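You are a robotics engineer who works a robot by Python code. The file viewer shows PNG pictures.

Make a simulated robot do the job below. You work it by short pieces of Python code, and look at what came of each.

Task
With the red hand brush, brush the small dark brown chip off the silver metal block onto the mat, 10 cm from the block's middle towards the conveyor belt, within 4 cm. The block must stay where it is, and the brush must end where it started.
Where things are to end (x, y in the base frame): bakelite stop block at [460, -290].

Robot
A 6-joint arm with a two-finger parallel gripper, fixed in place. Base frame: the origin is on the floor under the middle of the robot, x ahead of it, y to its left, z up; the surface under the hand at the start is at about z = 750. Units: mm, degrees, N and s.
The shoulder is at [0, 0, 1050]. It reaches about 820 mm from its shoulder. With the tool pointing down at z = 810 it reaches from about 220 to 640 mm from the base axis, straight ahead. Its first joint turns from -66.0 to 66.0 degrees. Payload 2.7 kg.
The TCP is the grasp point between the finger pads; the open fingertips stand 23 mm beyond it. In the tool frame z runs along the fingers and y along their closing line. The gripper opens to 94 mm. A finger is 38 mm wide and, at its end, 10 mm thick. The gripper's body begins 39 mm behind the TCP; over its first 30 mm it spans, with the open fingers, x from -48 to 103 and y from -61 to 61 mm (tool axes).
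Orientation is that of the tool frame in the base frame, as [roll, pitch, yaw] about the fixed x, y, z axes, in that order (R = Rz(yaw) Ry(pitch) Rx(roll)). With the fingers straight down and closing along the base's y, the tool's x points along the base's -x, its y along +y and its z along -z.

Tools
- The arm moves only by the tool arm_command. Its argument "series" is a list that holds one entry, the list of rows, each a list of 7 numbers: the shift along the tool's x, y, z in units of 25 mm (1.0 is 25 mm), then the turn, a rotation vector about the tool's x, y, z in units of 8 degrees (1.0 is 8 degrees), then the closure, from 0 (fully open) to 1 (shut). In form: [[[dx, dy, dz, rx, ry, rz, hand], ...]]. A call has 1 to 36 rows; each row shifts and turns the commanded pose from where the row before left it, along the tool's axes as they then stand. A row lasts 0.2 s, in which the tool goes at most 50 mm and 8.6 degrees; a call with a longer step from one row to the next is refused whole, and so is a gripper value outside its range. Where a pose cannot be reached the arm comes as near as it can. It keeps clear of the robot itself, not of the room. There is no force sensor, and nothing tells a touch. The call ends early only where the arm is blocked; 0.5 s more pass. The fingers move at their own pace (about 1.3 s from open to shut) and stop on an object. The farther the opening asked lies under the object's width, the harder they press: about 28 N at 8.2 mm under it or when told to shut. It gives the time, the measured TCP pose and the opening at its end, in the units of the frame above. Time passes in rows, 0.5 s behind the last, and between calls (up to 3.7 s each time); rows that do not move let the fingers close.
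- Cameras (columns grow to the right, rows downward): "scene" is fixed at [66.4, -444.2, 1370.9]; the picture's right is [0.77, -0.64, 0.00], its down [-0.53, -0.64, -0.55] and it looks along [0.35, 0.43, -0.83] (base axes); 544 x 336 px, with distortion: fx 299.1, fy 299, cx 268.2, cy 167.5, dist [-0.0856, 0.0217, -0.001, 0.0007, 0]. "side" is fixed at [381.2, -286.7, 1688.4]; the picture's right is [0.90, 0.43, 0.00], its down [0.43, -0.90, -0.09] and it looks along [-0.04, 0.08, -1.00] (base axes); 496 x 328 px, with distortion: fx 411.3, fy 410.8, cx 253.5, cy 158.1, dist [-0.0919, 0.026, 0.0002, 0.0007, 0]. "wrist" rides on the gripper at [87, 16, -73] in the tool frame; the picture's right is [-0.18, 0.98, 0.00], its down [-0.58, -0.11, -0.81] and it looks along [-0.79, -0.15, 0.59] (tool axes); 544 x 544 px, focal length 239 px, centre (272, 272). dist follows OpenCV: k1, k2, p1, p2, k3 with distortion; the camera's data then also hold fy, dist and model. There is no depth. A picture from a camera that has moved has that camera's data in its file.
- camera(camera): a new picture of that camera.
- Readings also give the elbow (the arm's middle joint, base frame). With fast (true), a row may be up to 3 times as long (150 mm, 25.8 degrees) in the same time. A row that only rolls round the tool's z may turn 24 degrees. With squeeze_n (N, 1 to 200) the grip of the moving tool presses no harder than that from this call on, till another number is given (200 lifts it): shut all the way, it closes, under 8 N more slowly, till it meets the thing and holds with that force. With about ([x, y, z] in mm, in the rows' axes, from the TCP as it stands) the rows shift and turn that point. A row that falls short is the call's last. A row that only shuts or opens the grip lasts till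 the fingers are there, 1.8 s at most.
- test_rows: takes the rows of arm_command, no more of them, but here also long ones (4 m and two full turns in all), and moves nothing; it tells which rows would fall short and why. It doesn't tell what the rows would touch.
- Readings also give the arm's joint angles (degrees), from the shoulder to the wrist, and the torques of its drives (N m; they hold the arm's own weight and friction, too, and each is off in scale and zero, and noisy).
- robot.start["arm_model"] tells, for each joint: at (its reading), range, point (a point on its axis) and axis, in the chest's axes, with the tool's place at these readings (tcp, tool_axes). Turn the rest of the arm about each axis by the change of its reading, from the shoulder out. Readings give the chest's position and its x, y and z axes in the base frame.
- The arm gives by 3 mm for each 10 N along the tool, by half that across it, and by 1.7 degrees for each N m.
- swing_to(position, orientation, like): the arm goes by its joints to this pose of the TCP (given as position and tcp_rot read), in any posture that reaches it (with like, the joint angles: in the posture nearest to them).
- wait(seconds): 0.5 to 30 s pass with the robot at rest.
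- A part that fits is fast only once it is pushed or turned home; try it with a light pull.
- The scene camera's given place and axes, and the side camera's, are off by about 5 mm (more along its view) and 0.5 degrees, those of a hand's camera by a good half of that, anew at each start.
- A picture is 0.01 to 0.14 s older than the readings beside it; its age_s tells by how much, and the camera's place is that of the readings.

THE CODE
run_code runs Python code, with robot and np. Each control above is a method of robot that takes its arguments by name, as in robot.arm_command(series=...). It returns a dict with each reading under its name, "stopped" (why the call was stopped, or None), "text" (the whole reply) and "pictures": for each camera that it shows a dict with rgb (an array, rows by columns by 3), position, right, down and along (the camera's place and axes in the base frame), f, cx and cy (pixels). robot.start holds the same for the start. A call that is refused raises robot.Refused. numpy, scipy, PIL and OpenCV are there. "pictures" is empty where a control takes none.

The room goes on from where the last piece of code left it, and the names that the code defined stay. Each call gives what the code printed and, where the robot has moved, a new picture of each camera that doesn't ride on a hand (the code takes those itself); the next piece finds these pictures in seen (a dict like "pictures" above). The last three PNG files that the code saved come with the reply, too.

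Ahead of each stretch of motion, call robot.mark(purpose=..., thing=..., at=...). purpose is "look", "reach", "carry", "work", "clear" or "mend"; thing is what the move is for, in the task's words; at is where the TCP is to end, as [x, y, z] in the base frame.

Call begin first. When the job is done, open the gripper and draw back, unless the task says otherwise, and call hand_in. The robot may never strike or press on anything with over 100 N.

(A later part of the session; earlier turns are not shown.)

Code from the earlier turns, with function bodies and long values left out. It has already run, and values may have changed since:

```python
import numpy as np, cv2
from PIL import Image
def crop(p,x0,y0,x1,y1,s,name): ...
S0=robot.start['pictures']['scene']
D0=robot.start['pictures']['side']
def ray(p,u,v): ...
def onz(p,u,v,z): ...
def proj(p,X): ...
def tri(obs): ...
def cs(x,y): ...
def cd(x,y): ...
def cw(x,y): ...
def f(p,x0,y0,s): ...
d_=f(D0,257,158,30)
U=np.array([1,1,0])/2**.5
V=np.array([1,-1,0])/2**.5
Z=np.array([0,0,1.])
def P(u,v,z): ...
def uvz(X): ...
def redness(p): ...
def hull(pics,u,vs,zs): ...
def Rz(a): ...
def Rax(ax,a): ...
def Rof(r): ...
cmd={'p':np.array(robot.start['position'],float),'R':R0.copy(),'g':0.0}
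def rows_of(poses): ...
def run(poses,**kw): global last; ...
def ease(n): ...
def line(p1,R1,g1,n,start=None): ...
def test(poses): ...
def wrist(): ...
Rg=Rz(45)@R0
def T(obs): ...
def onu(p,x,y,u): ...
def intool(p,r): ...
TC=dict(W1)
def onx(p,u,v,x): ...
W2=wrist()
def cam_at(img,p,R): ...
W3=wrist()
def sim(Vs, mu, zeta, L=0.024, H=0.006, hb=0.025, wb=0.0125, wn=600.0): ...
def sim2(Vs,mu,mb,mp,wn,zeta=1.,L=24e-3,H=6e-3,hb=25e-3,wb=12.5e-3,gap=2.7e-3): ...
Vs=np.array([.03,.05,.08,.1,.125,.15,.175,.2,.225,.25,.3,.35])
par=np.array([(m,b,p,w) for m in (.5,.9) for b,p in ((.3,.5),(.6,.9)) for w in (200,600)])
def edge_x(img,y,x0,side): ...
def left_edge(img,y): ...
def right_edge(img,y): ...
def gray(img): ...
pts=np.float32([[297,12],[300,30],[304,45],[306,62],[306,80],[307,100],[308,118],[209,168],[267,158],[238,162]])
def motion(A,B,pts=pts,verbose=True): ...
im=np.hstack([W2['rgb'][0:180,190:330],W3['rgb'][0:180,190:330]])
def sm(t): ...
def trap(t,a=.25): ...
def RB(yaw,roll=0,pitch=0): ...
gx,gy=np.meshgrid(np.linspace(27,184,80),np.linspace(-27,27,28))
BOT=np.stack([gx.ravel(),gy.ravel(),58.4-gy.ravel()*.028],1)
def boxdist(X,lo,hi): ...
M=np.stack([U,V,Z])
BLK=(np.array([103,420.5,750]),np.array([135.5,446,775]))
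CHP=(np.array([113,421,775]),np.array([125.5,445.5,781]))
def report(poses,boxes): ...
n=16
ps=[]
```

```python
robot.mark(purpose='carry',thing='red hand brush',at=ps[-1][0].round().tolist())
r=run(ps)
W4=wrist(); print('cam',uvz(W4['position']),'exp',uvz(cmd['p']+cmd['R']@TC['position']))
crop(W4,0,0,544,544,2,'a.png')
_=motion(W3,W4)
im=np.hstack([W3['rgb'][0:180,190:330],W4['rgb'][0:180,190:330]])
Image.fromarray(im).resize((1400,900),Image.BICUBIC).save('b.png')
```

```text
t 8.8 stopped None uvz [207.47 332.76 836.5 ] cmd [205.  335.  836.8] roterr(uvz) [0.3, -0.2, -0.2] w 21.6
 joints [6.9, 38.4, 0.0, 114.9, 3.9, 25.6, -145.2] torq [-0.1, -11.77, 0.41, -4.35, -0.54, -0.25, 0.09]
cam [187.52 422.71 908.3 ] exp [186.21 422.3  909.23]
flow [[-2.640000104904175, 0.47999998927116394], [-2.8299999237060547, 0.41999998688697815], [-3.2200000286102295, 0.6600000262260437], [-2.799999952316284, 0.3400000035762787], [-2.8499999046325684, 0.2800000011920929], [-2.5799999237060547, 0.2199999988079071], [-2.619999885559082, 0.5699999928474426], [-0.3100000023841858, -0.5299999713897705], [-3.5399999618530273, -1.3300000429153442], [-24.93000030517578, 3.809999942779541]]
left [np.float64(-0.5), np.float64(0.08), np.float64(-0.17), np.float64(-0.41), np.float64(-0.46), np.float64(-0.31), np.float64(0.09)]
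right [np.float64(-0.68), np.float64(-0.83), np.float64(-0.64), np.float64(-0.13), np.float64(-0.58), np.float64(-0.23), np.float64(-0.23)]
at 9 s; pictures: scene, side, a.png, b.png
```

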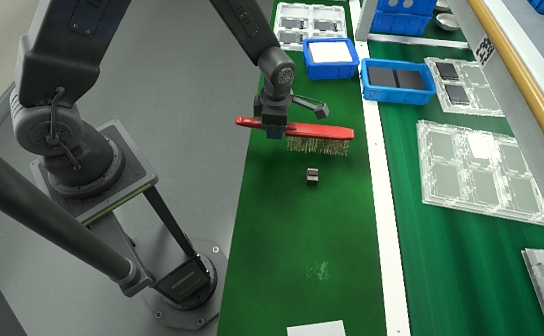

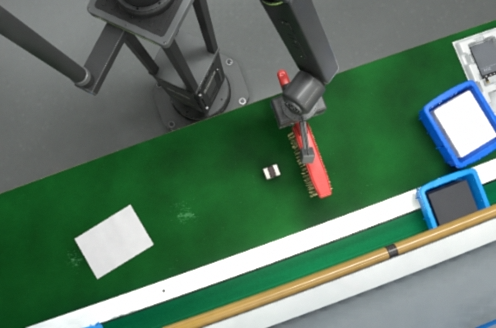

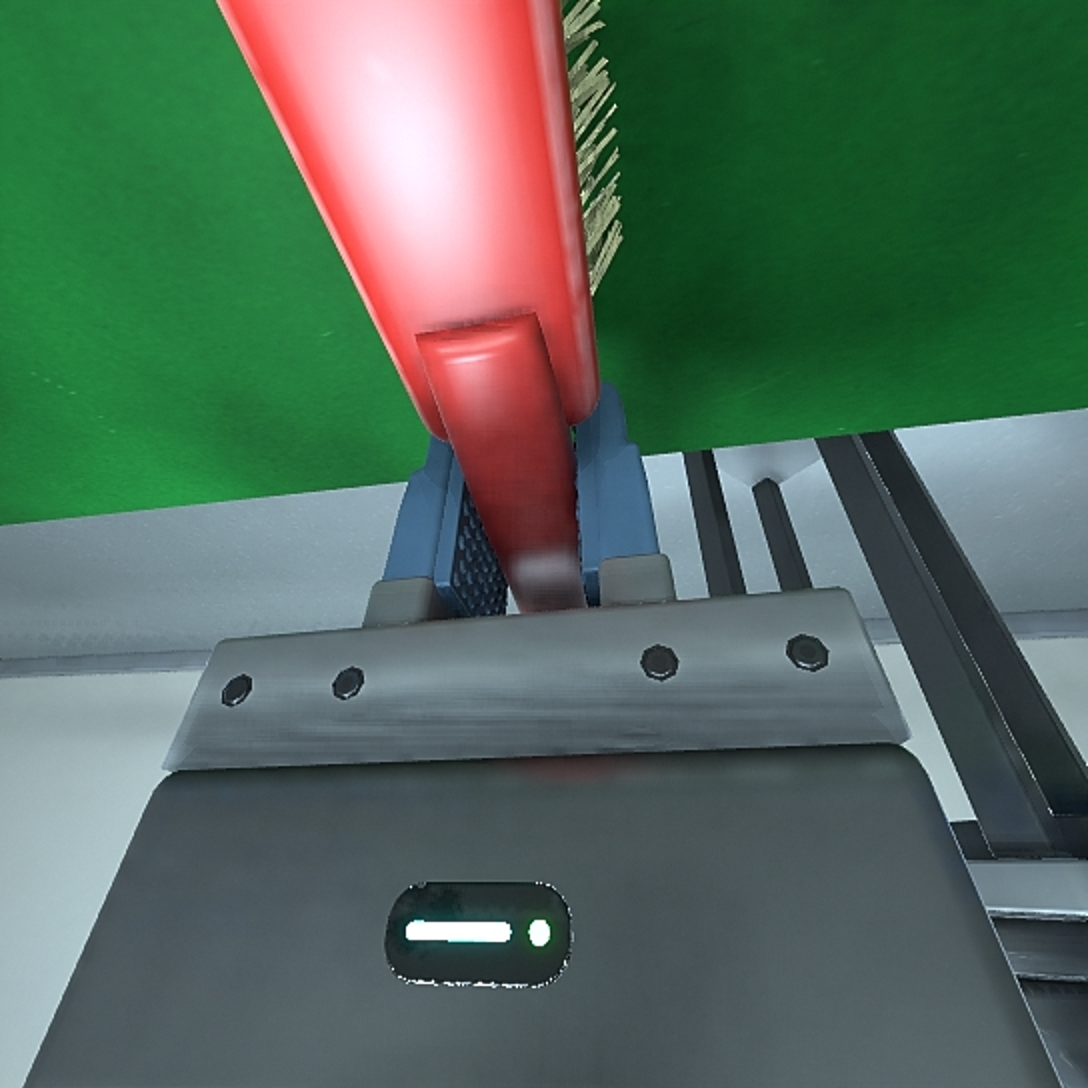

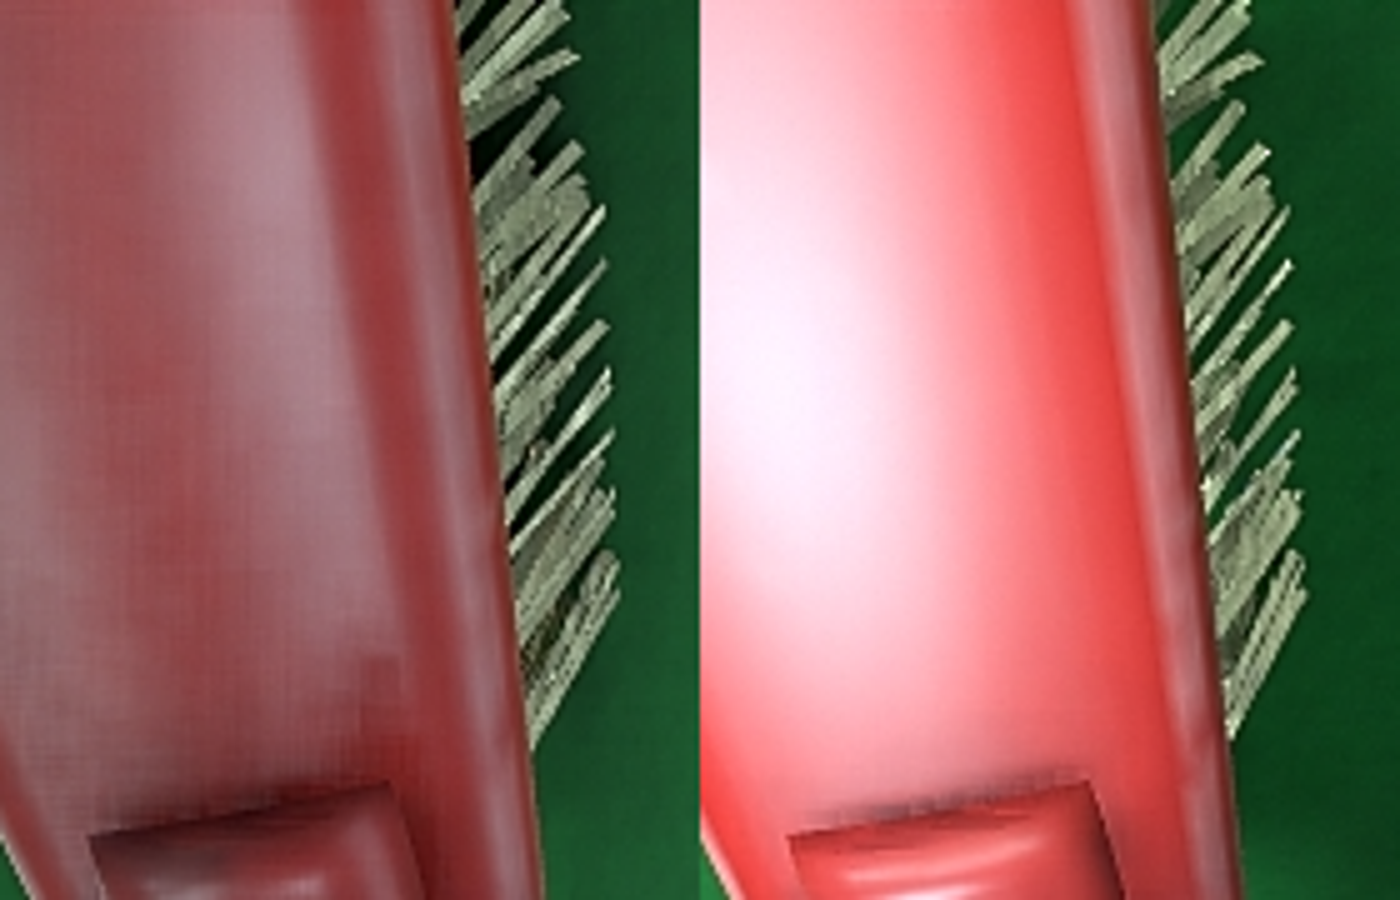

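```python
r0=np.hypot(205,335); a0=np.arctan2(205,335)
def arc(s): a=a0-s/r0; return r0*np.sin(a),r0*np.cos(a)
zs_=837.4
tab=[(*arc(18),zs_,90,2.2),(*arc(60),zs_,90,2.2),(*arc(106),zs_,90,2.2),(79,382,zs_+1.5,83,2.2),(74,379,zs_+4.5,74.6,2.0),(73,375,zs_+6.5,66.2,1.5),
     (73,372,zs_+7,57.8,1.0),(73,370,zs_+7,49.4,.5),(73,369,zs_+7,41,0),(73,368,zs_+7,33.5,-.5),(73,368,zs_+7,27.8,-.8),(73,368,zs_+7,25,-1)]
ps=[(P(u,v,z),RB(y,ro),1.0) for u,v,z,y,ro in tab]
BOT[:,2]=58.3-BOT[:,1]*.009
report(ps,[BLK]); test(ps)
robot.mark(purpose='work',thing='small dark brown chip',at=ps[-1][0].round().tolist())
r=run(ps)
W5=wrist(); print('cam',uvz(W5['position']),'exp',uvz(cmd['p']+cmd['R']@TC['position']))
crop(W5,0,0,544,544,2,'a.png')
S5=robot.camera(camera='scene')['pictures']['scene']; D5=robot.camera(camera='side')['pictures']['side']
crop(S5,280,145,370,235,10,'b.png'); crop(D5,215,130,305,220,10,'c.png')
```

```text
[189.4 344.  837.4] low 778.3 [np.float64(29.4)]
[151.6 362.3 837.4] low 778.3 [np.float64(3.3)]
[108.3 377.5 837.4] low 778.3 [np.float64(3.9)]
[ 79.  382.  838.9] low 779.8 [np.float64(6.4)]
[ 74.  379.  841.9] low 782.9 [np.float64(13.7)]
[ 73.  375.  843.9] low 785.2 [np.float64(20.5)]
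[ 73.  372.  844.4] low 785.9 [np.float64(25.9)]
[ 73.  370.  844.4] low 786.1 [np.float64(31.3)]
[ 73.  369.  844.4] low 785.9 [np.float64(36.9)]
[ 73.  368.  844.4] low 785.6 [np.float64(42.3)]
[ 73.  368.  844.4] low 785.5 [np.float64(46.1)]
[ 73.  368.  844.4] low 785.4 [np.float64(48.0)]
max step 46.0 8.4 n 12
every row is in reach
t 11.8 stopped None uvz [ 74.18 366.07 844.  ] cmd [ 73.  368.  844.4] roterr(uvz) [-0.18, -0.14, 0.2] w 21.6
 joints [26.0, 35.8, 0.0, 118.8, -0.6, 26.2, -95.6] torq [-0.39, -10.65, 0.26, -3.75, -0.59, -0.05, 0.08]
cam [-11.53 390.68 917.7 ] exp [-12.34 391.55 917.77]
at 12 s; pictures: scene, side, a.png, b.png, c.png
```

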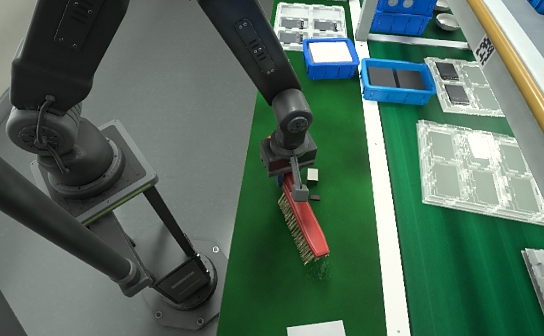

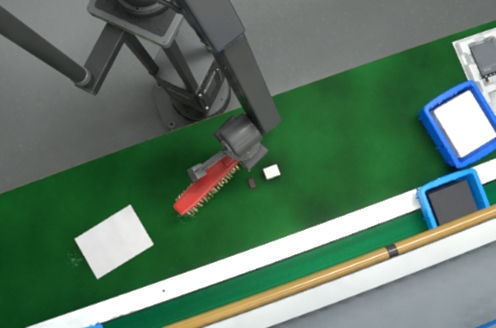

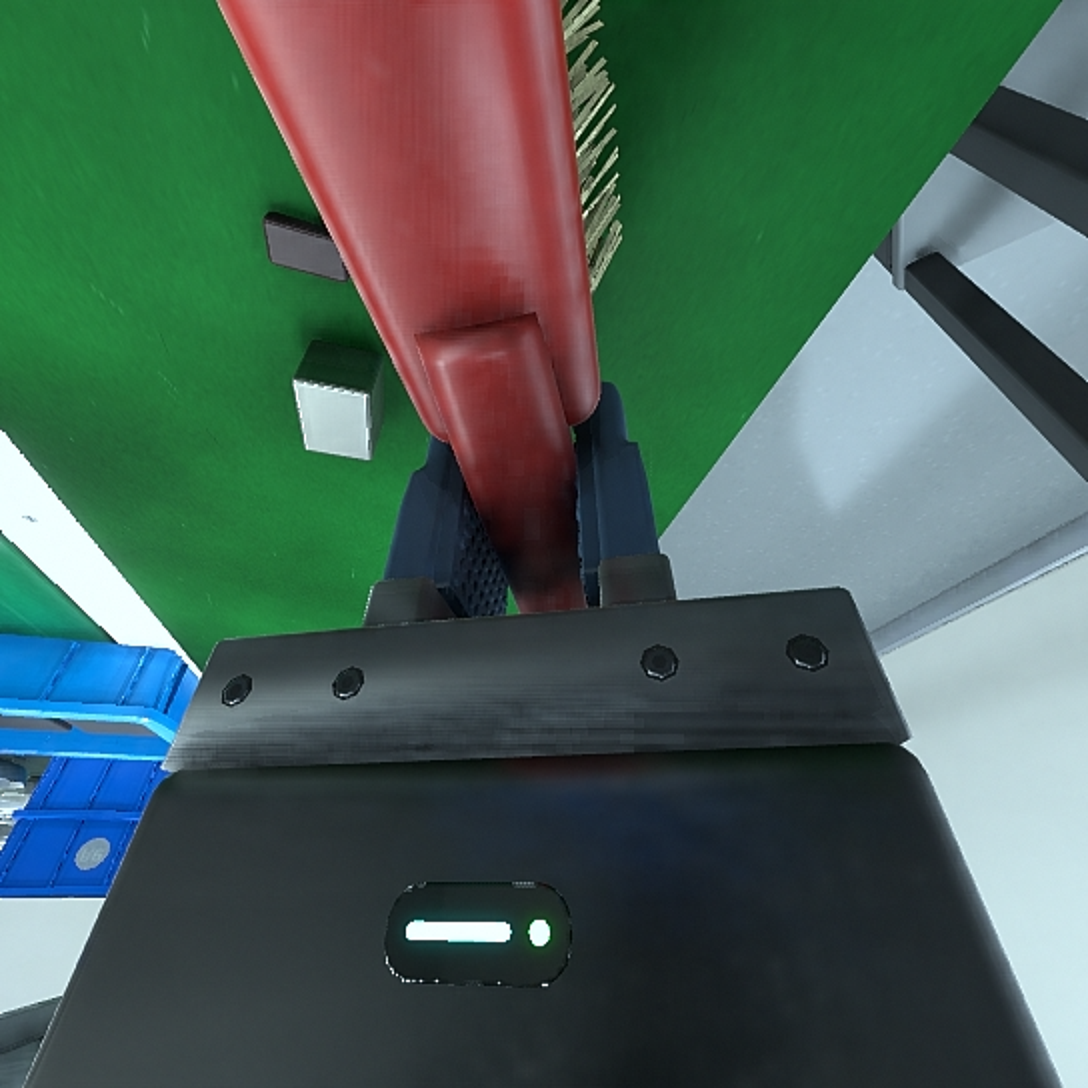

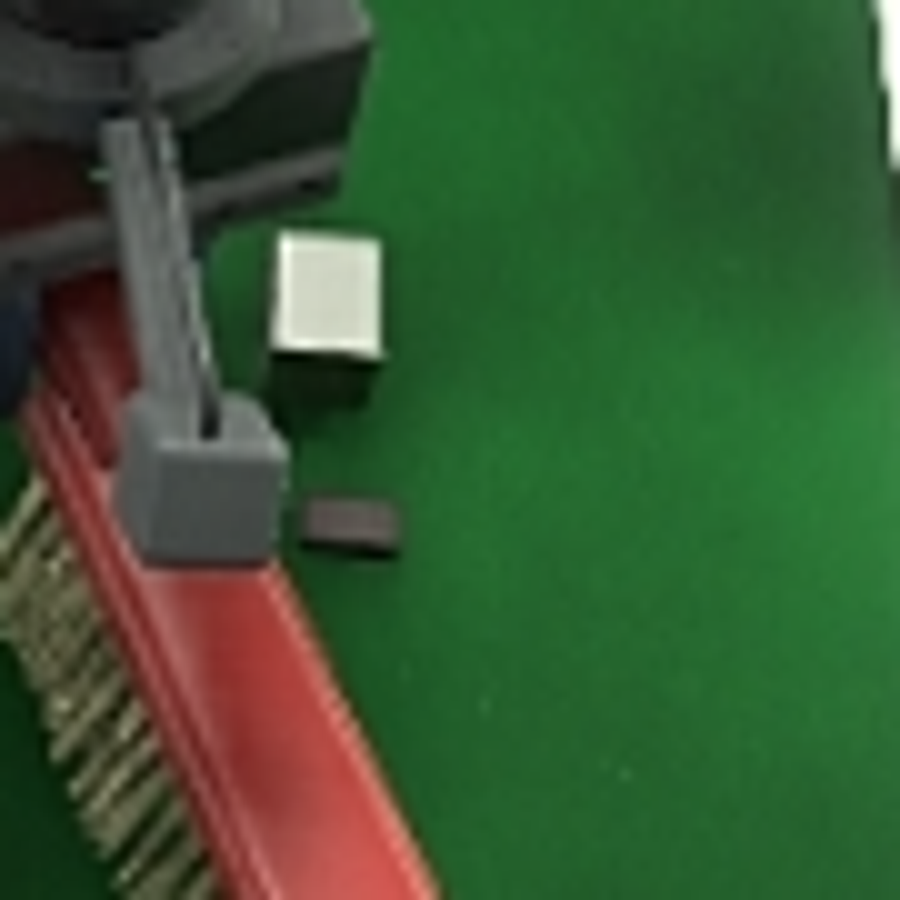

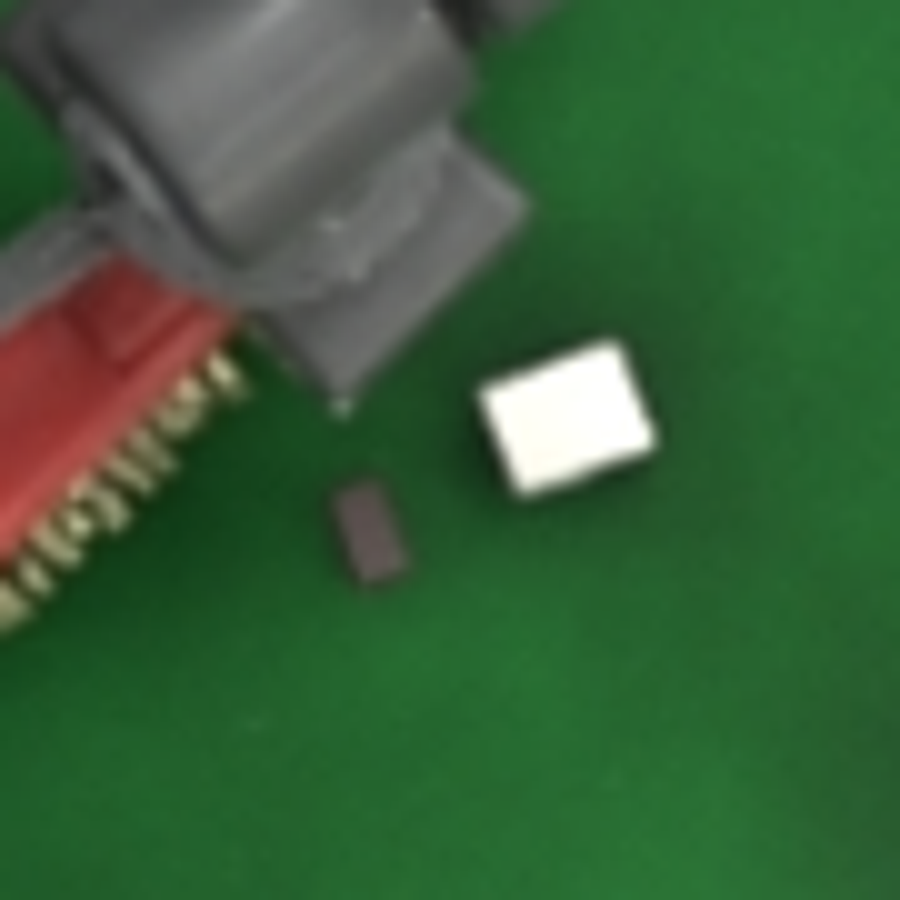

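```python
C5=cam_at(W5,cmd['p'],cmd['R']); w5=f(C5,0,0,2); s5=f(S5,280,145,10); d5=f(D5,215,130,10)
print('chip side',uvz(onz(*d5(370,534),756)),'scene',uvz(onz(*s5(353,520),756)))
print('chip wrist corners',[uvz(onz(*w5(*q),756)).round(1) for q in [(264,219),(270,260),(346,281)]])
print('block now side',[uvz(onz(*d5(*q),775)).round(1) for q in [(476,390),(617,336),(660,447),(520,500)]])
print('block before side',[uvz(onz(*d_(*q),775)).round(1) for q in [(165,325),(590,170),(720,505),(295,665)]])
print('block wrist',[uvz(onz(*w5(*q),775)).round(1) for q in [(370,394),(371,460),(305,448),(293,378)]])
_=motion(W4,W5)
```

```text
chip side [ 72.6  442.51 756.  ] scene [ 68.43 439.07 756.  ]
chip wrist corners [array([ 61.7, 454.9, 756. ]), array([ 73.4, 455.4, 756. ]), array([ 74.3, 433. , 756. ])]
block now side [array([105.4, 420.8, 775. ]), array([139.1, 419.9, 775. ]), array([139.7, 446.4, 775. ]), array([106.4, 447.1, 775. ])]
block before side [array([105.3, 420.2, 775. ]), array([138.9, 419.9, 775. ]), array([139.6, 446.6, 775. ]), array([105.9, 447.2, 775. ])]
block wrist [array([102.1, 422.8, 775. ]), array([134.5, 423.6, 775. ]), array([133.9, 448.2, 775. ]), array([101.6, 447.8, 775. ])]
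flow [[-0.4099999964237213, -0.0], [-0.5199999809265137, 0.20999999344348907], [-0.36000001430511475, 0.05999999865889549], [-0.5, 0.33000001311302185], [-0.3100000023841858, 0.15000000596046448], [0.009999999776482582, -0.4000000059604645], [-0.05999999865889549, -0.05999999865889549], [0.10000000149011612, -0.07000000029802322], [1.649999976158142, 2.859999895095825], [-4.78000020980835, 1.4800000190734863]]
left [np.float64(0.3), np.float64(-0.2), np.float64(-0.08), np.float64(0.06), np.float64(0.26), np.float64(-0.22), np.float64(0.05)]
right [np.float64(0.35), np.float64(0.24), np.float64(0.33), np.float64(0.17), np.float64(0.31), np.float64(0.03), np.float64(0.23)]
at 12 s; pictures: none, as the robot has not moved
```

```python
c30,s30=np.cos(np.radians(30)),np.sin(np.radians(30))
def LM(l,m,z): return P(-l*c30+m*s30,l*s30+m*c30,z)
tab=[(119.8,355.5,839,25.6),(116.8,357,827,27),(113.8,360,816,28.4),(112.4,365,811.4,29),(112.2,373,811,29),(112.2,387,811,29),(112.2,405,811,29),(112.2,424,811,29),
     (112.2,443,811,29),(112.2,461,811,29),(111.8,475,811,29),(111.3,483,811,29),(111,486,811,29)]
ps=[(LM(l,m,z),RB(y,-1),1.0) for l,m,z,y in tab]
BLK=(np.array([102,421,750]),np.array([135.5,447.5,775])); CHP=(np.array([62,430,750]),np.array([75,455,756]))
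report(ps,[BLK,CHP]); test(ps)
robot.mark(purpose='work',thing='small dark brown chip',at=ps[-1][0].round().tolist())
r=run(ps)
W6=wrist(); crop(W6,0,0,544,544,2,'a.png')
S6=robot.camera(camera='scene')['pictures']['scene']; D6=robot.camera(camera='side')['pictures']['side']
crop(S6,295,135,385,225,10,'b.png'); crop(D6,230,150,320,240,10,'c.png')
print(proj(D6,[460,-290,756]),proj(S6,[460,-290,756]))
```

```text
[ 74.  367.8 839. ] low 780.0 [np.float64(45.2), np.float64(34.6)]
[ 77.3 367.6 827. ] low 768.0 [np.float64(41.1), np.float64(25.7)]
[ 81.4 368.7 816. ] low 757.0 [np.float64(36.0), np.float64(18.8)]
[ 85.2 372.3 811.4] low 752.4 [np.float64(30.7), np.float64(13.3)]
[ 89.3 379.1 811. ] low 752.0 [np.float64(24.5), np.float64(5.3)]
[ 96.3 391.3 811. ] low 752.0 [np.float64(16.7), np.float64(0.0)]
[105.3 406.8 811. ] low 752.0 [np.float64(7.7), np.float64(0.0)]
[114.8 423.3 811. ] low 752.0 [np.float64(4.2), np.float64(0.0)]
[124.3 439.7 811. ] low 752.0 [np.float64(3.7), np.float64(0.0)]
[133.3 455.3 811. ] low 752.0 [np.float64(3.4), np.float64(0.6)]
[140.7 467.3 811. ] low 752.0 [np.float64(8.4), np.float64(14.6)]
[145.1 473.9 811. ] low 752.0 [np.float64(15.0), np.float64(22.6)]
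[146.9 476.4 811. ] low 752.0 [np.float64(17.5), np.float64(25.5)]
max step 19.0 1.4 n 13
every row is in reach
t 14.8 stopped None uvz [146.23 475.6  811.6 ] cmd [146.87 476.39 811.  ] roterr(uvz) [0.04, -0.14, -0.0] w 21.6
 joints [22.2, 54.1, 0.0, 87.0, -0.4, 40.0, -95.7] torq [0.0, -14.75, 0.06, -4.98, -0.59, -0.1, 0.03]
[[284.43 212.64]] [[352.77 180.56]]
at 15 s; pictures: scene, side, a.png, b.png, c.png
```

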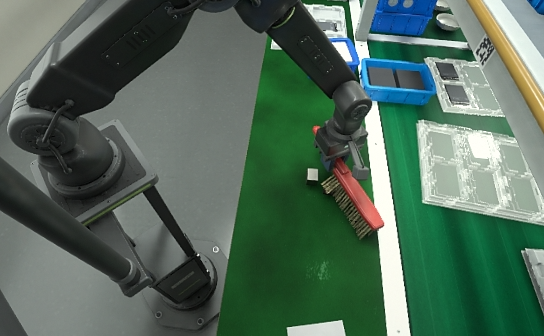

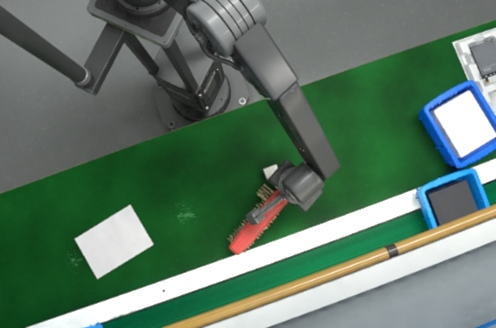

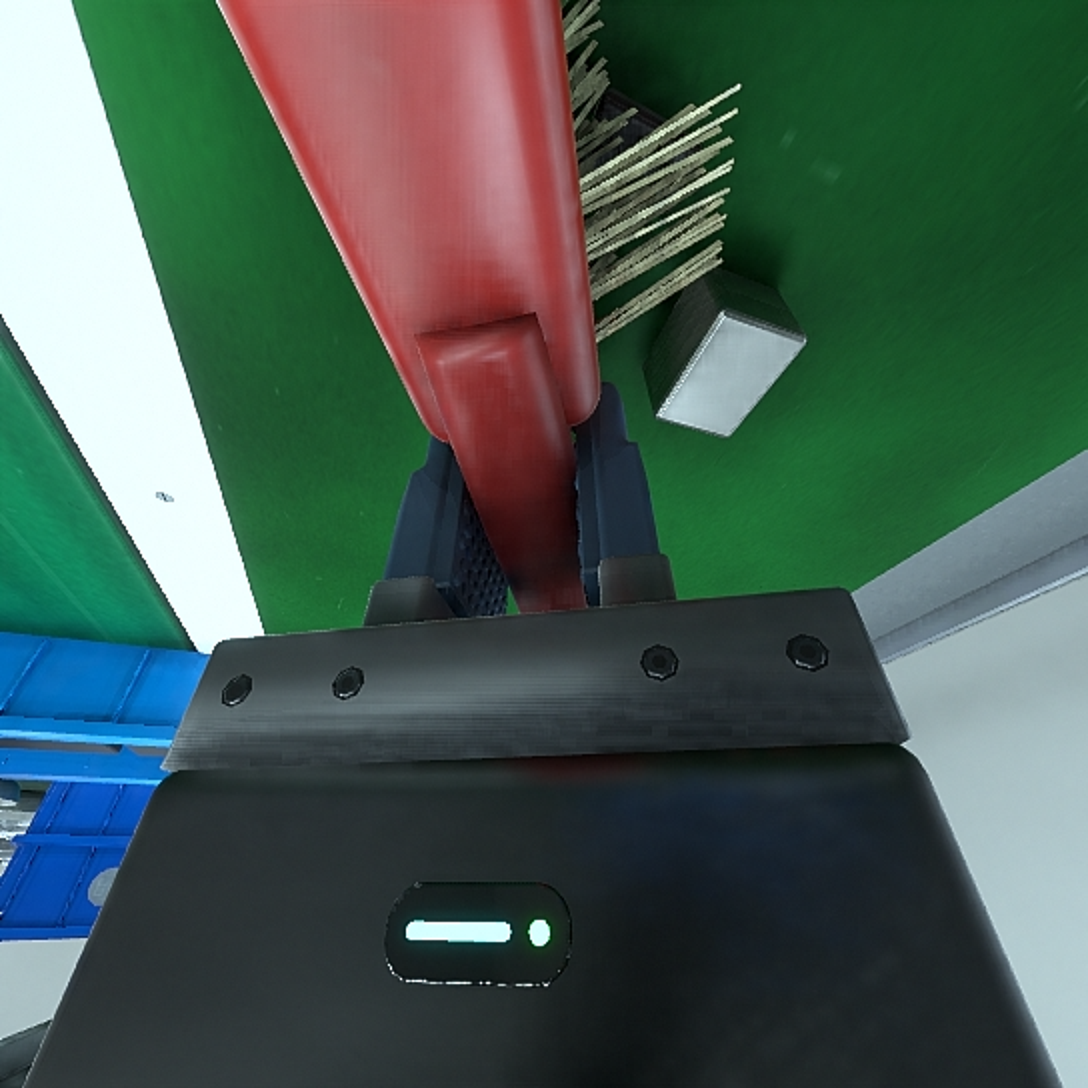

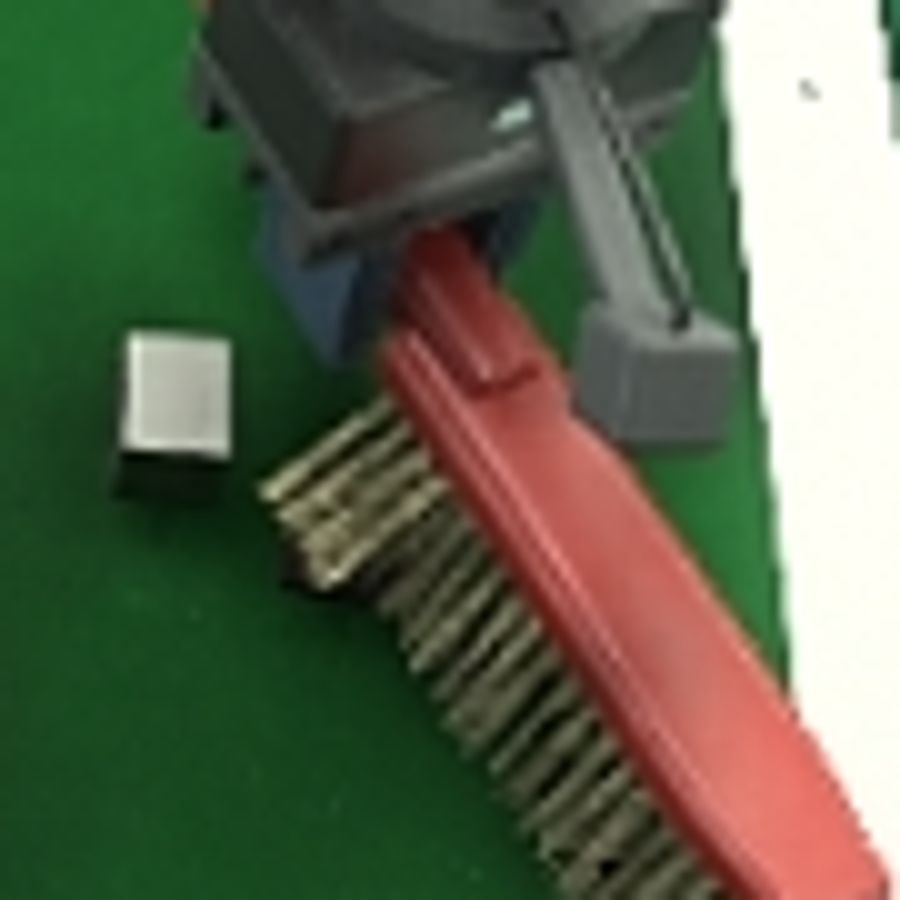

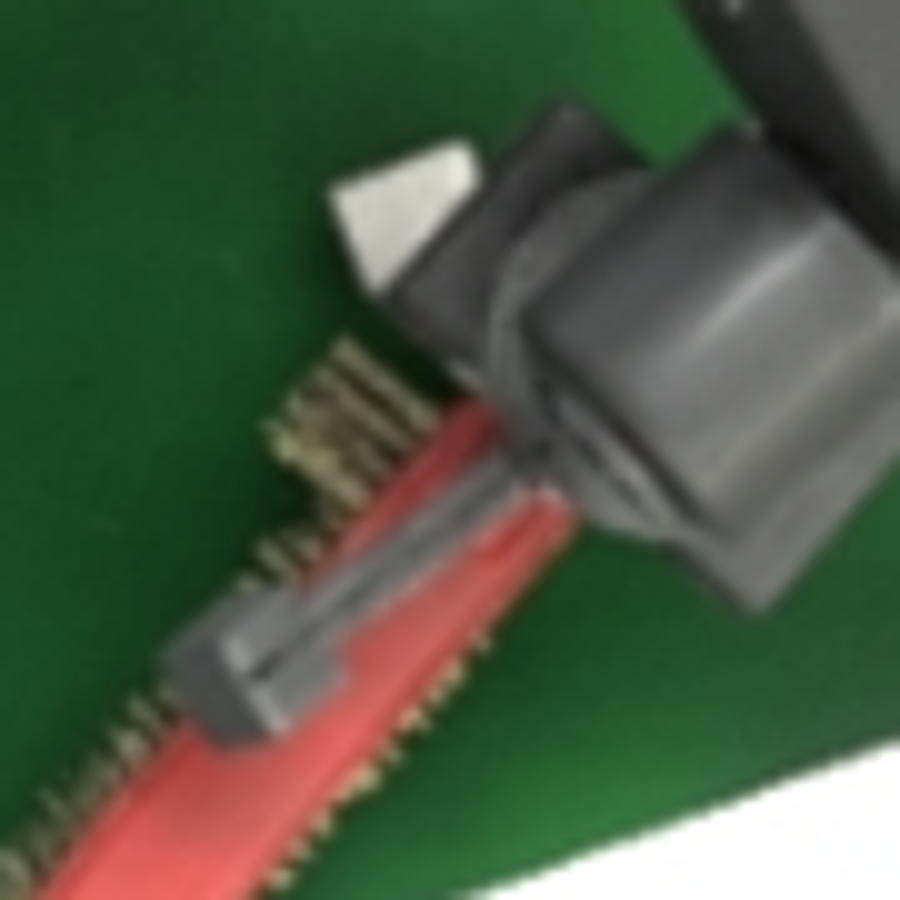

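```python
C6=cam_at(W6,cmd['p'],cmd['R'])
g=dict(W6); g['rgb']=(255*(W6['rgb']/255.)**.55).astype(np.uint8)
crop(g,270,0,390,150,7,'a.png')
g=dict(S6); g['rgb']=(255*(S6['rgb']/255.)**.55).astype(np.uint8)
crop(g,310,170,350,210,24,'b.png')
g=dict(D6); g['rgb']=(255*(D6['rgb']/255.)**.55).astype(np.uint8)
crop(g,245,175,285,215,24,'c.png')
w6=f(C6,0,0,2); t6=f(TC,0,0,2)
for q in [(612,88),(665,115),(597,105)]: print(uvz(onz(*w6(*q),756)),onz(*t6(*q),55))
print('block wrist',[uvz(onz(*w6(*q),775)).round(1) for q in [(806,339),(728,437),(655,418),(724,309)]])
s6=f(S6,295,135,10); d6=f(D6,230,150,10)
print('tuft tips',T([w6(740,87),s6(325,585),d6(268,430)]),T([w6(722,255),s6(262,490),d6(343,342)]))
```

```text
[ 79.63 484.15 756.  ] [62.66 24.82 55.  ]
[ 79.94 472.12 756.  ] [56.62 35.13 55.  ]
[ 82.87 485.97 756.  ] [60.7  21.67 55.  ]
block wrist [array([103.7, 422.8, 775. ]), array([136. , 422.3, 775. ]), array([136.4, 446.5, 775. ]), array([103.5, 446.6, 775. ])]
tuft tips (array([ 73.04, 465.63, 769.3 ]), [2.4, 0.4, 2.7]) (array([ 96.73, 451.98, 769.  ]), [1.6, 1.1, 2.1])
at 15 s; pictures: a.png, b.png, c.png
```

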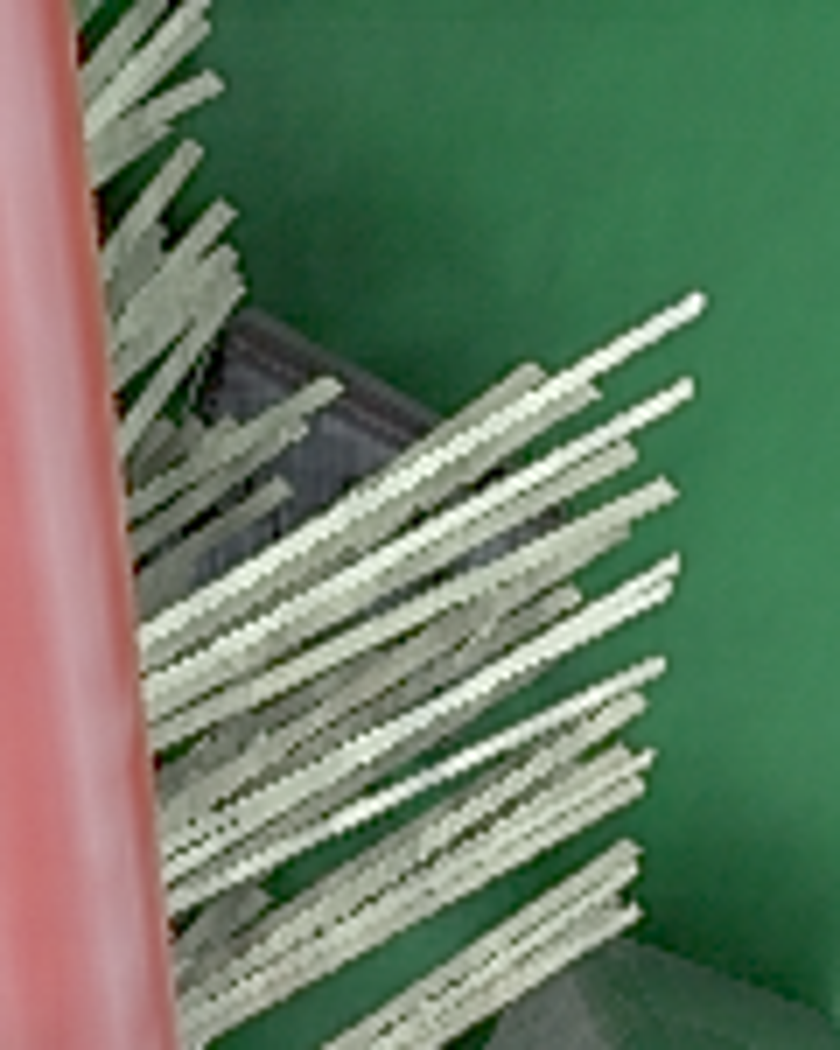

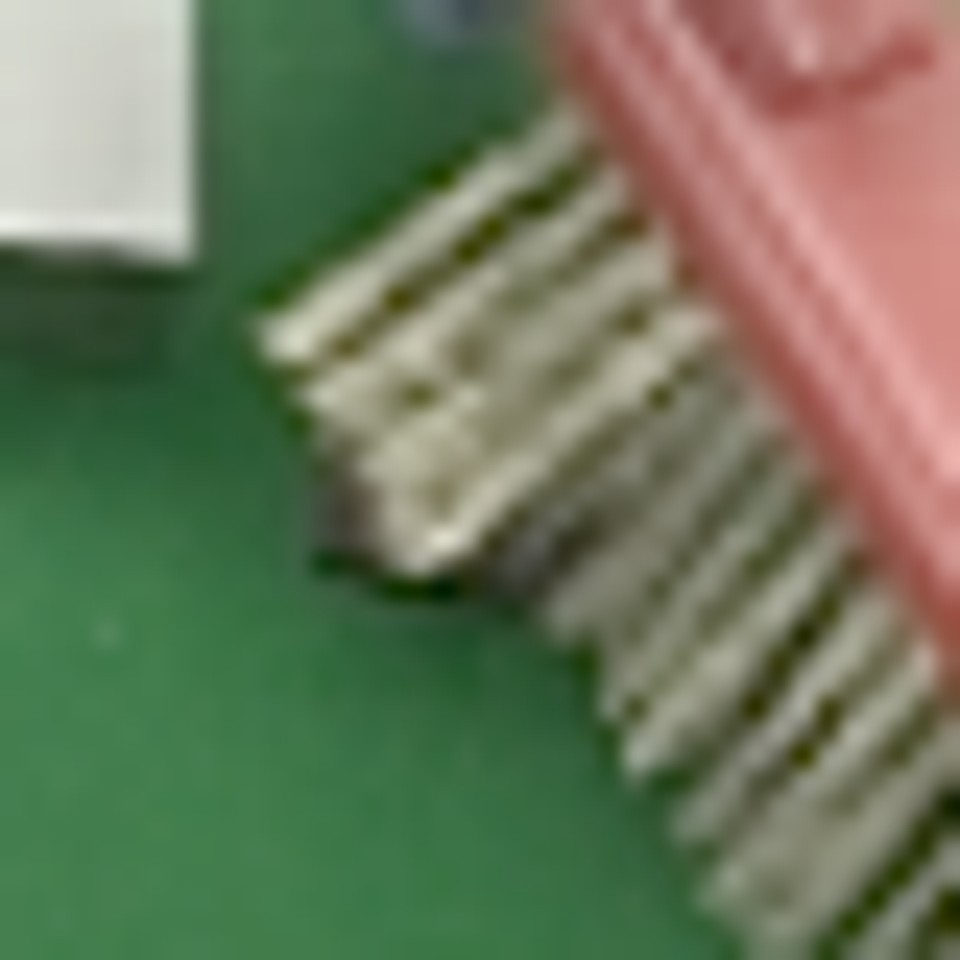

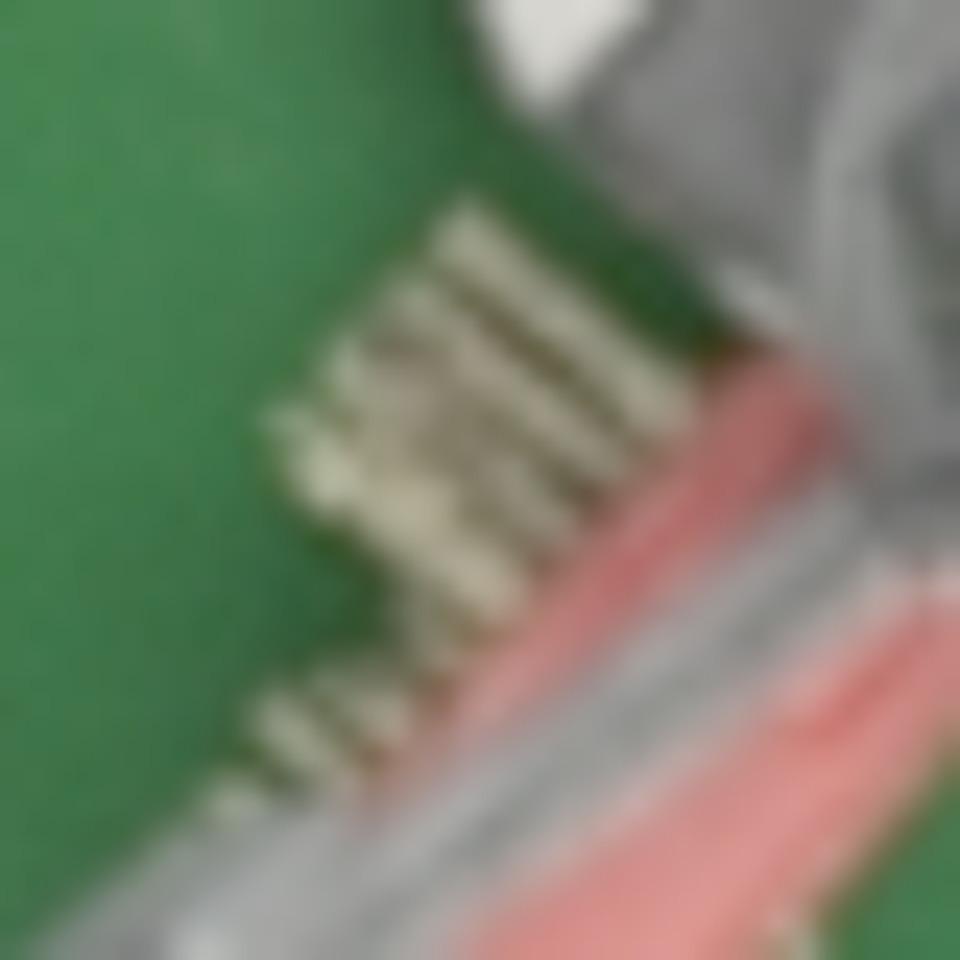

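```python
p1=cmd['p']+Z*30
robot.mark(purpose='mend',thing='small dark brown chip',at=p1.round().tolist())
r=run(line(p1,RB(29,0),1.0,4))
W7=wrist(); crop(W7,0,0,544,544,2,'a.png')
S7=robot.camera(camera='scene')['pictures']['scene']; D7=robot.camera(camera='side')['pictures']['side']
crop(S7,295,135,385,225,10,'b.png'); crop(D7,230,150,320,240,10,'c.png')
_=motion(W5,W7)
```

```text
t 16.7 stopped None uvz [147.22 475.32 841.1 ] cmd [146.87 476.39 841.  ] roterr(uvz) [0.4, -0.11, -0.1] w 21.6
 joints [22.3, 50.1, 0.0, 88.4, 0.1, 41.9, -96.2] torq [0.05, -15.0, 0.22, -5.02, -0.72, -0.13, 0.07]
flow [[-0.23999999463558197, 0.09000000357627869], [-0.10999999940395355, -0.0], [-0.0, 0.14000000059604645], [-0.07000000029802322, 0.1599999964237213], [-0.019999999552965164, 0.10999999940395355], [-0.11999999731779099, 0.3700000047683716], [0.03999999910593033, 0.12999999523162842], [-0.20000000298023224, -0.1899999976158142], [0.029999999329447746, 0.3199999928474426], [19.68000030517578, -3.640000104904175]]
left [np.float64(-0.02), np.float64(0.11), np.float64(0.07), np.float64(0.03), np.float64(-0.34), np.float64(0.14), np.float64(-0.18)]
right [np.float64(0.0), np.float64(0.05), np.float64(0.03), np.float64(-0.04), np.float64(-0.07), np.float64(-0.01), np.float64(-0.03)]
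at 17 s; pictures: scene, side, a.png, b.png, c.png
```

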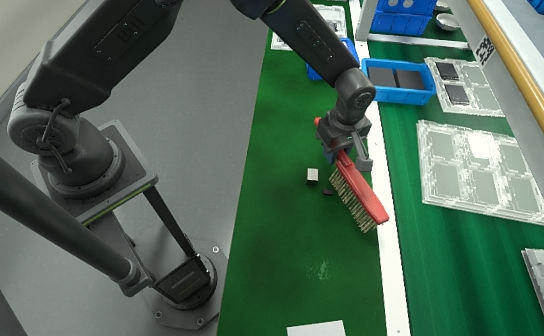

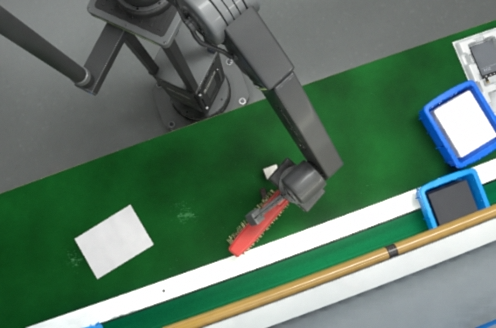

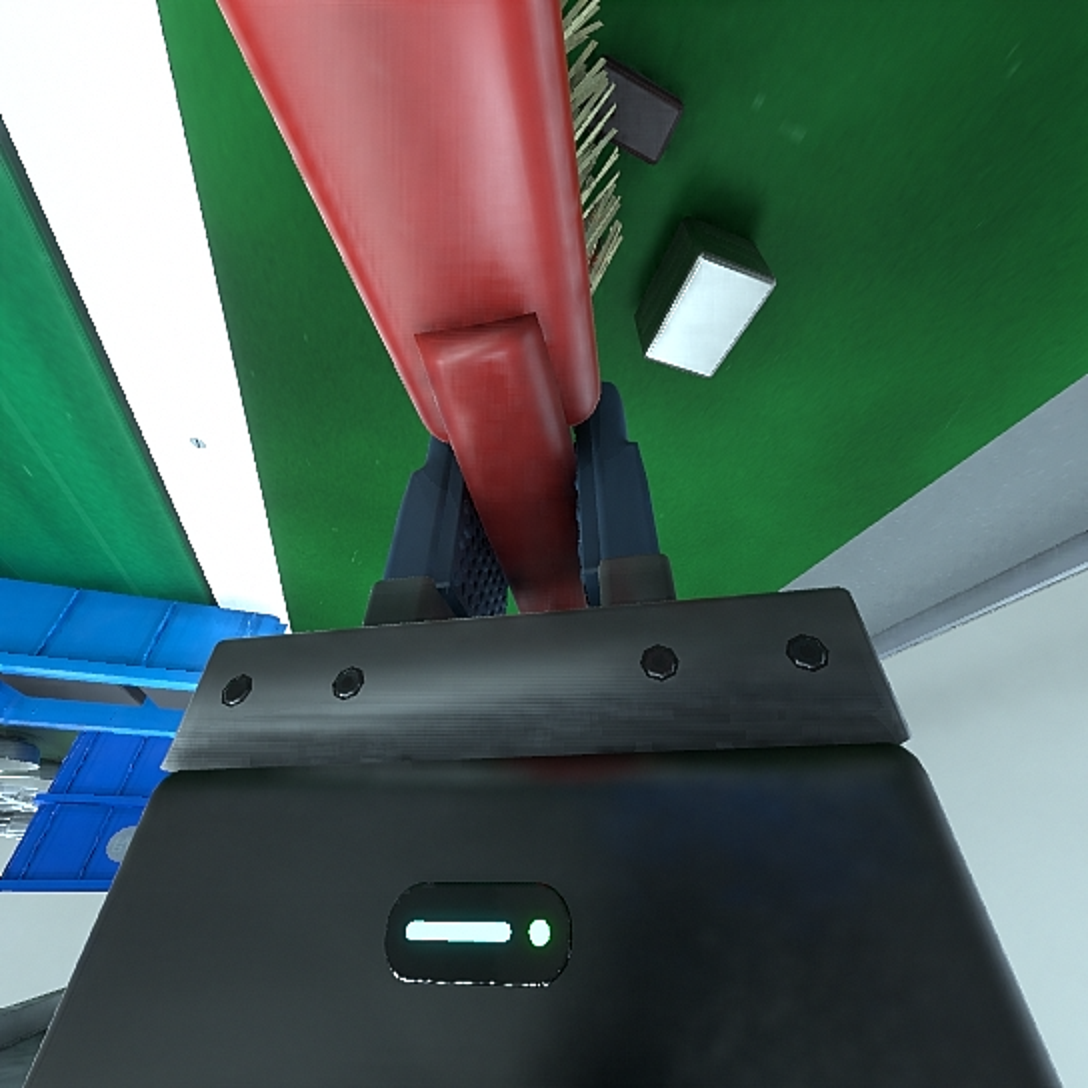

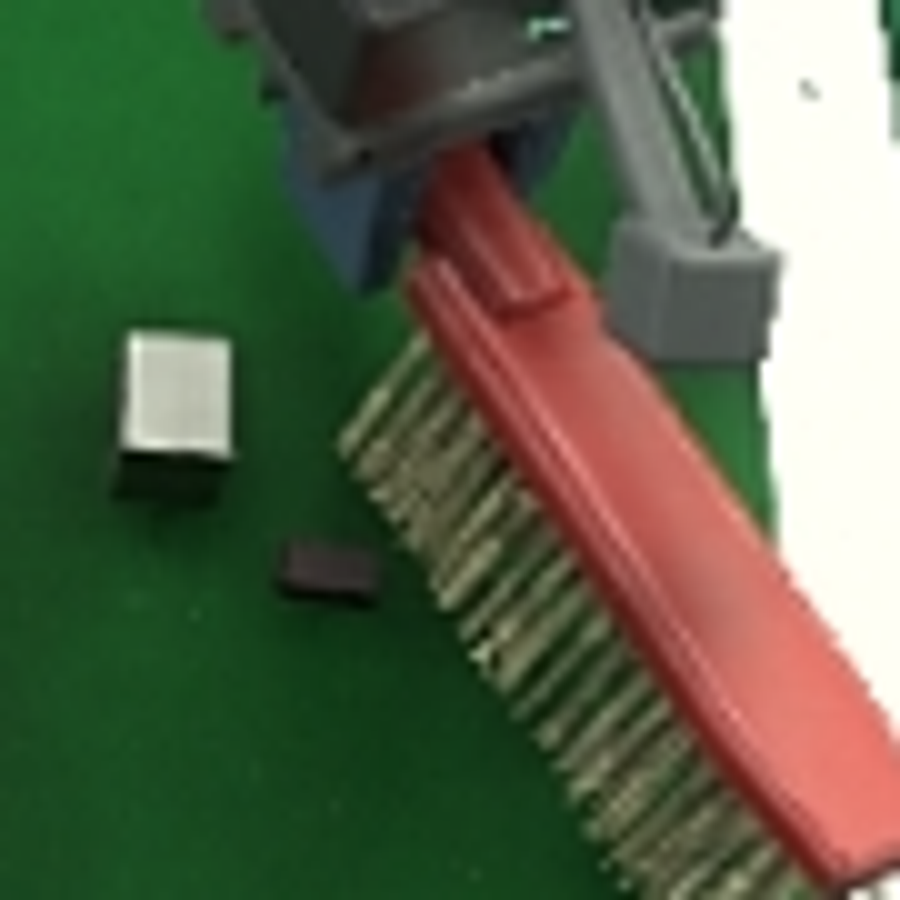

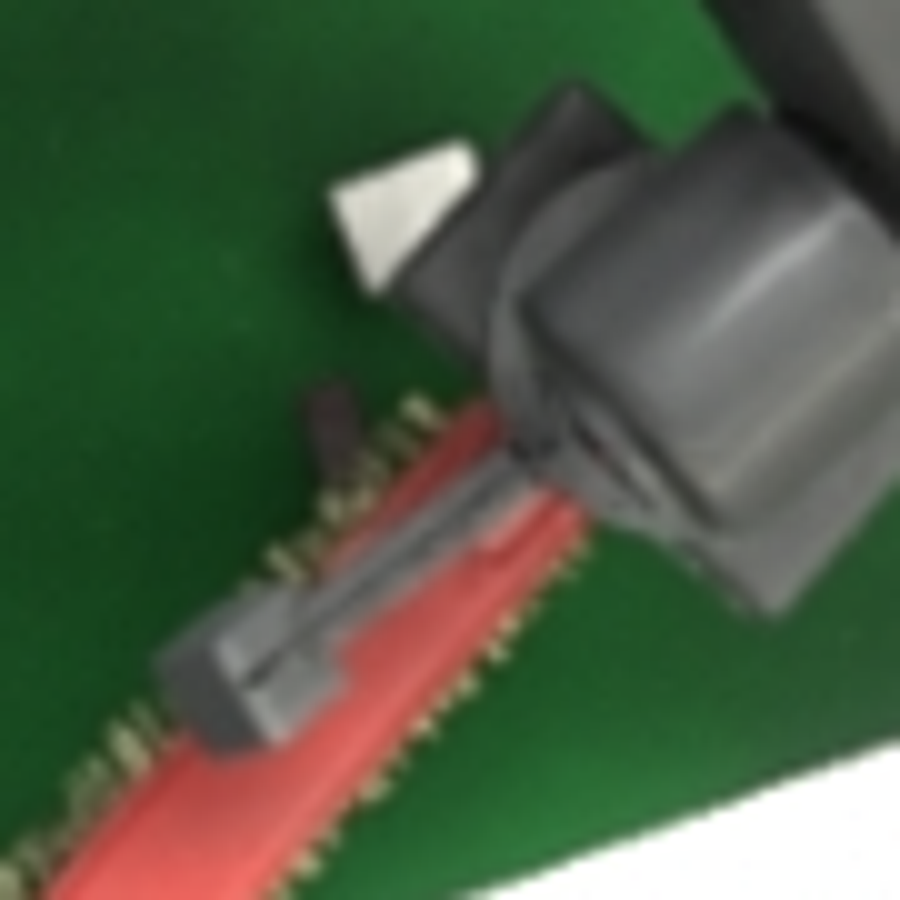

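```python
C7=cam_at(W7,cmd['p'],cmd['R']); w7=f(C7,0,0,2); s7=f(S7,295,135,10)
print('chip',[uvz(onz(*w7(*q),756)).round(1) for q in [(606,62),(683,105),(656,164)]],uvz(onz(*s7(332,566),756)))
print('block',[uvz(onz(*w7(*q),775)).round(1) for q in [(775,281),(711,377),(644,357),(702,255)]])
def planeline(p,a,b):
    o,r1=ray(p,*a);_,r2=ray(p,*b); d=(uvz(r1)+uvz(r2))[1:]; return uvz(o)[1:],d/np.linalg.norm(d)
for nm,sa,da in (('rail',[(478,5),(538,100)],[(200,315),(480,217)]),('profile',[(452,0),(540,185)],[(240,322),(490,236)])):
    o1,d1=planeline(S0,*sa);o2,d2=planeline(D0,*da);t=np.linalg.solve(np.c_[d1,-d2],o2-o1);print(nm,o1+t[0]*d1)
BOT[:,2]=58.6
BLK=(np.array([102.5,421,750]),np.array([136,447,775])); CHP=(np.array([79,460,750]),np.array([92,485,756]))
zl=811.6
ps=[]; n=13; l0,m0=111.,486.
for t in np.arange(1,n+1)/n:
    s=sm(t/.85); y=float(trap(t,.2))
    ps.append((LM(l0+(164.3-l0)*s,m0+(456-m0)*s,841-(841-zl-1.5)*sm((t-.68)/.34)),RB(29-84*y,0),1.0))
for m in (461,471,486,503,519,532,540,543):
    ps.append((LM(164.3,m,zl),RB(-55,0),1.0))
report(ps,[BLK,CHP]); test(ps)
```

```text
chip [array([ 80.4, 483.7, 756. ]), array([ 81.4, 462.4, 756. ]), array([ 94. , 462.9, 756. ])] [ 85.59 469.38 756.  ]
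block [array([103.4, 423.1, 775. ]), array([135.6, 422.2, 775. ]), array([136.1, 446.9, 775. ]), array([104. , 446.4, 775. ])]
rail [ 587.22 1191.38]
profile [ 633.24 1115.29]
[145.5 476.4 841. ] low 782.4 [np.float64(19.4), np.float64(26.4)]
[141.6 476.4 841. ] low 782.4 [np.float64(16.7), np.float64(26.4)]
[135.8 476.5 841. ] low 782.4 [np.float64(12.9), np.float64(26.4)]
[128.6 476.6 841. ] low 782.4 [np.float64(10.5), np.float64(26.4)]
[120.6 476.7 841. ] low 782.4 [np.float64(11.5), np.float64(26.4)]
[112.4 476.8 841. ] low 782.4 [np.float64(14.6), np.float64(26.4)]
[104.3 476.9 841. ] low 782.4 [np.float64(17.7), np.float64(26.4)]
[ 97.1 476.9 841. ] low 782.4 [np.float64(19.8), np.float64(26.6)]
[ 91.2 477.  840.9] low 782.3 [np.float64(20.4), np.float64(27.3)]
[ 87.3 477.  836.2] low 777.6 [np.float64(17.9), np.float64(23.7)]
[ 85.7 477.1 827.5] low 768.9 [np.float64(14.3), np.float64(16.2)]
[ 85.7 477.1 818.6] low 760.0 [np.float64(11.2), np.float64(10.1)]
[ 85.7 477.1 813.4] low 754.8 [np.float64(10.2), np.float64(9.2)]
[ 88.2 481.4 811.6] low 753.0 [np.float64(7.7), np.float64(4.2)]
[ 93.2 490.  811.6] low 753.0 [np.float64(5.4), np.float64(0.0)]
[100.7 503.  811.6] low 753.0 [np.float64(6.6), np.float64(0.0)]
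[109.2 517.8 811.6] low 753.0 [np.float64(8.1), np.float64(0.0)]
[117.2 531.6 811.6] low 753.0 [np.float64(9.5), np.float64(0.0)]
[123.7 542.9 811.6] low 753.0 [np.float64(10.6), np.float64(0.0)]
[127.7 549.8 811.6] low 753.0 [np.float64(11.3), np.float64(0.0)]
[129.2 552.4 811.6] low 753.0 [np.float64(11.6), np.float64(0.0)]
max step 17.0 8.1 n 21
every row is in reach
at 17 s; pictures: scene, side
```

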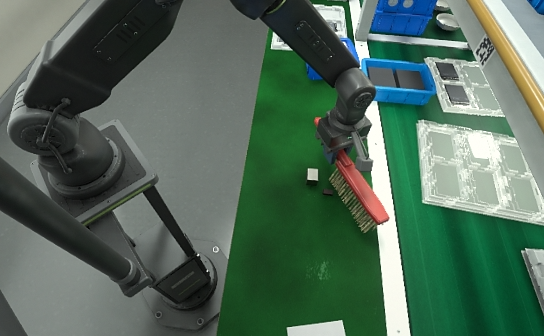

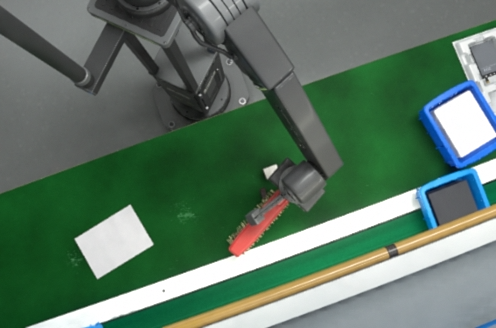

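```python
ps=[(p-Z*(0.3 if i>=13 else 0),R,g) for i,(p,R,g) in enumerate(ps)]
robot.mark(purpose='work',thing='small dark brown chip',at=ps[-1][0].round().tolist())
r=run(ps)
W8=wrist(); crop(W8,0,0,544,544,2,'a.png')
S8=robot.camera(camera='scene')['pictures']['scene']; D8=robot.camera(camera='side')['pictures']['side']
crop(S8,295,135,385,225,10,'b.png'); crop(D8,230,150,320,240,10,'c.png')
```

```text
t 21.4 stopped None uvz [130.89 551.9  810.6 ] cmd [129.21 552.4  811.3 ] roterr(uvz) [0.11, -0.2, 0.2] w 21.6
 joints [26.8, 64.0, 0.0, 65.4, -0.1, 50.6, -16.9] torq [-0.12, -15.8, 0.22, -5.69, -0.68, 0.09, 0.09]
at 21 s; pictures: scene, side, a.png, b.png, c.png
```

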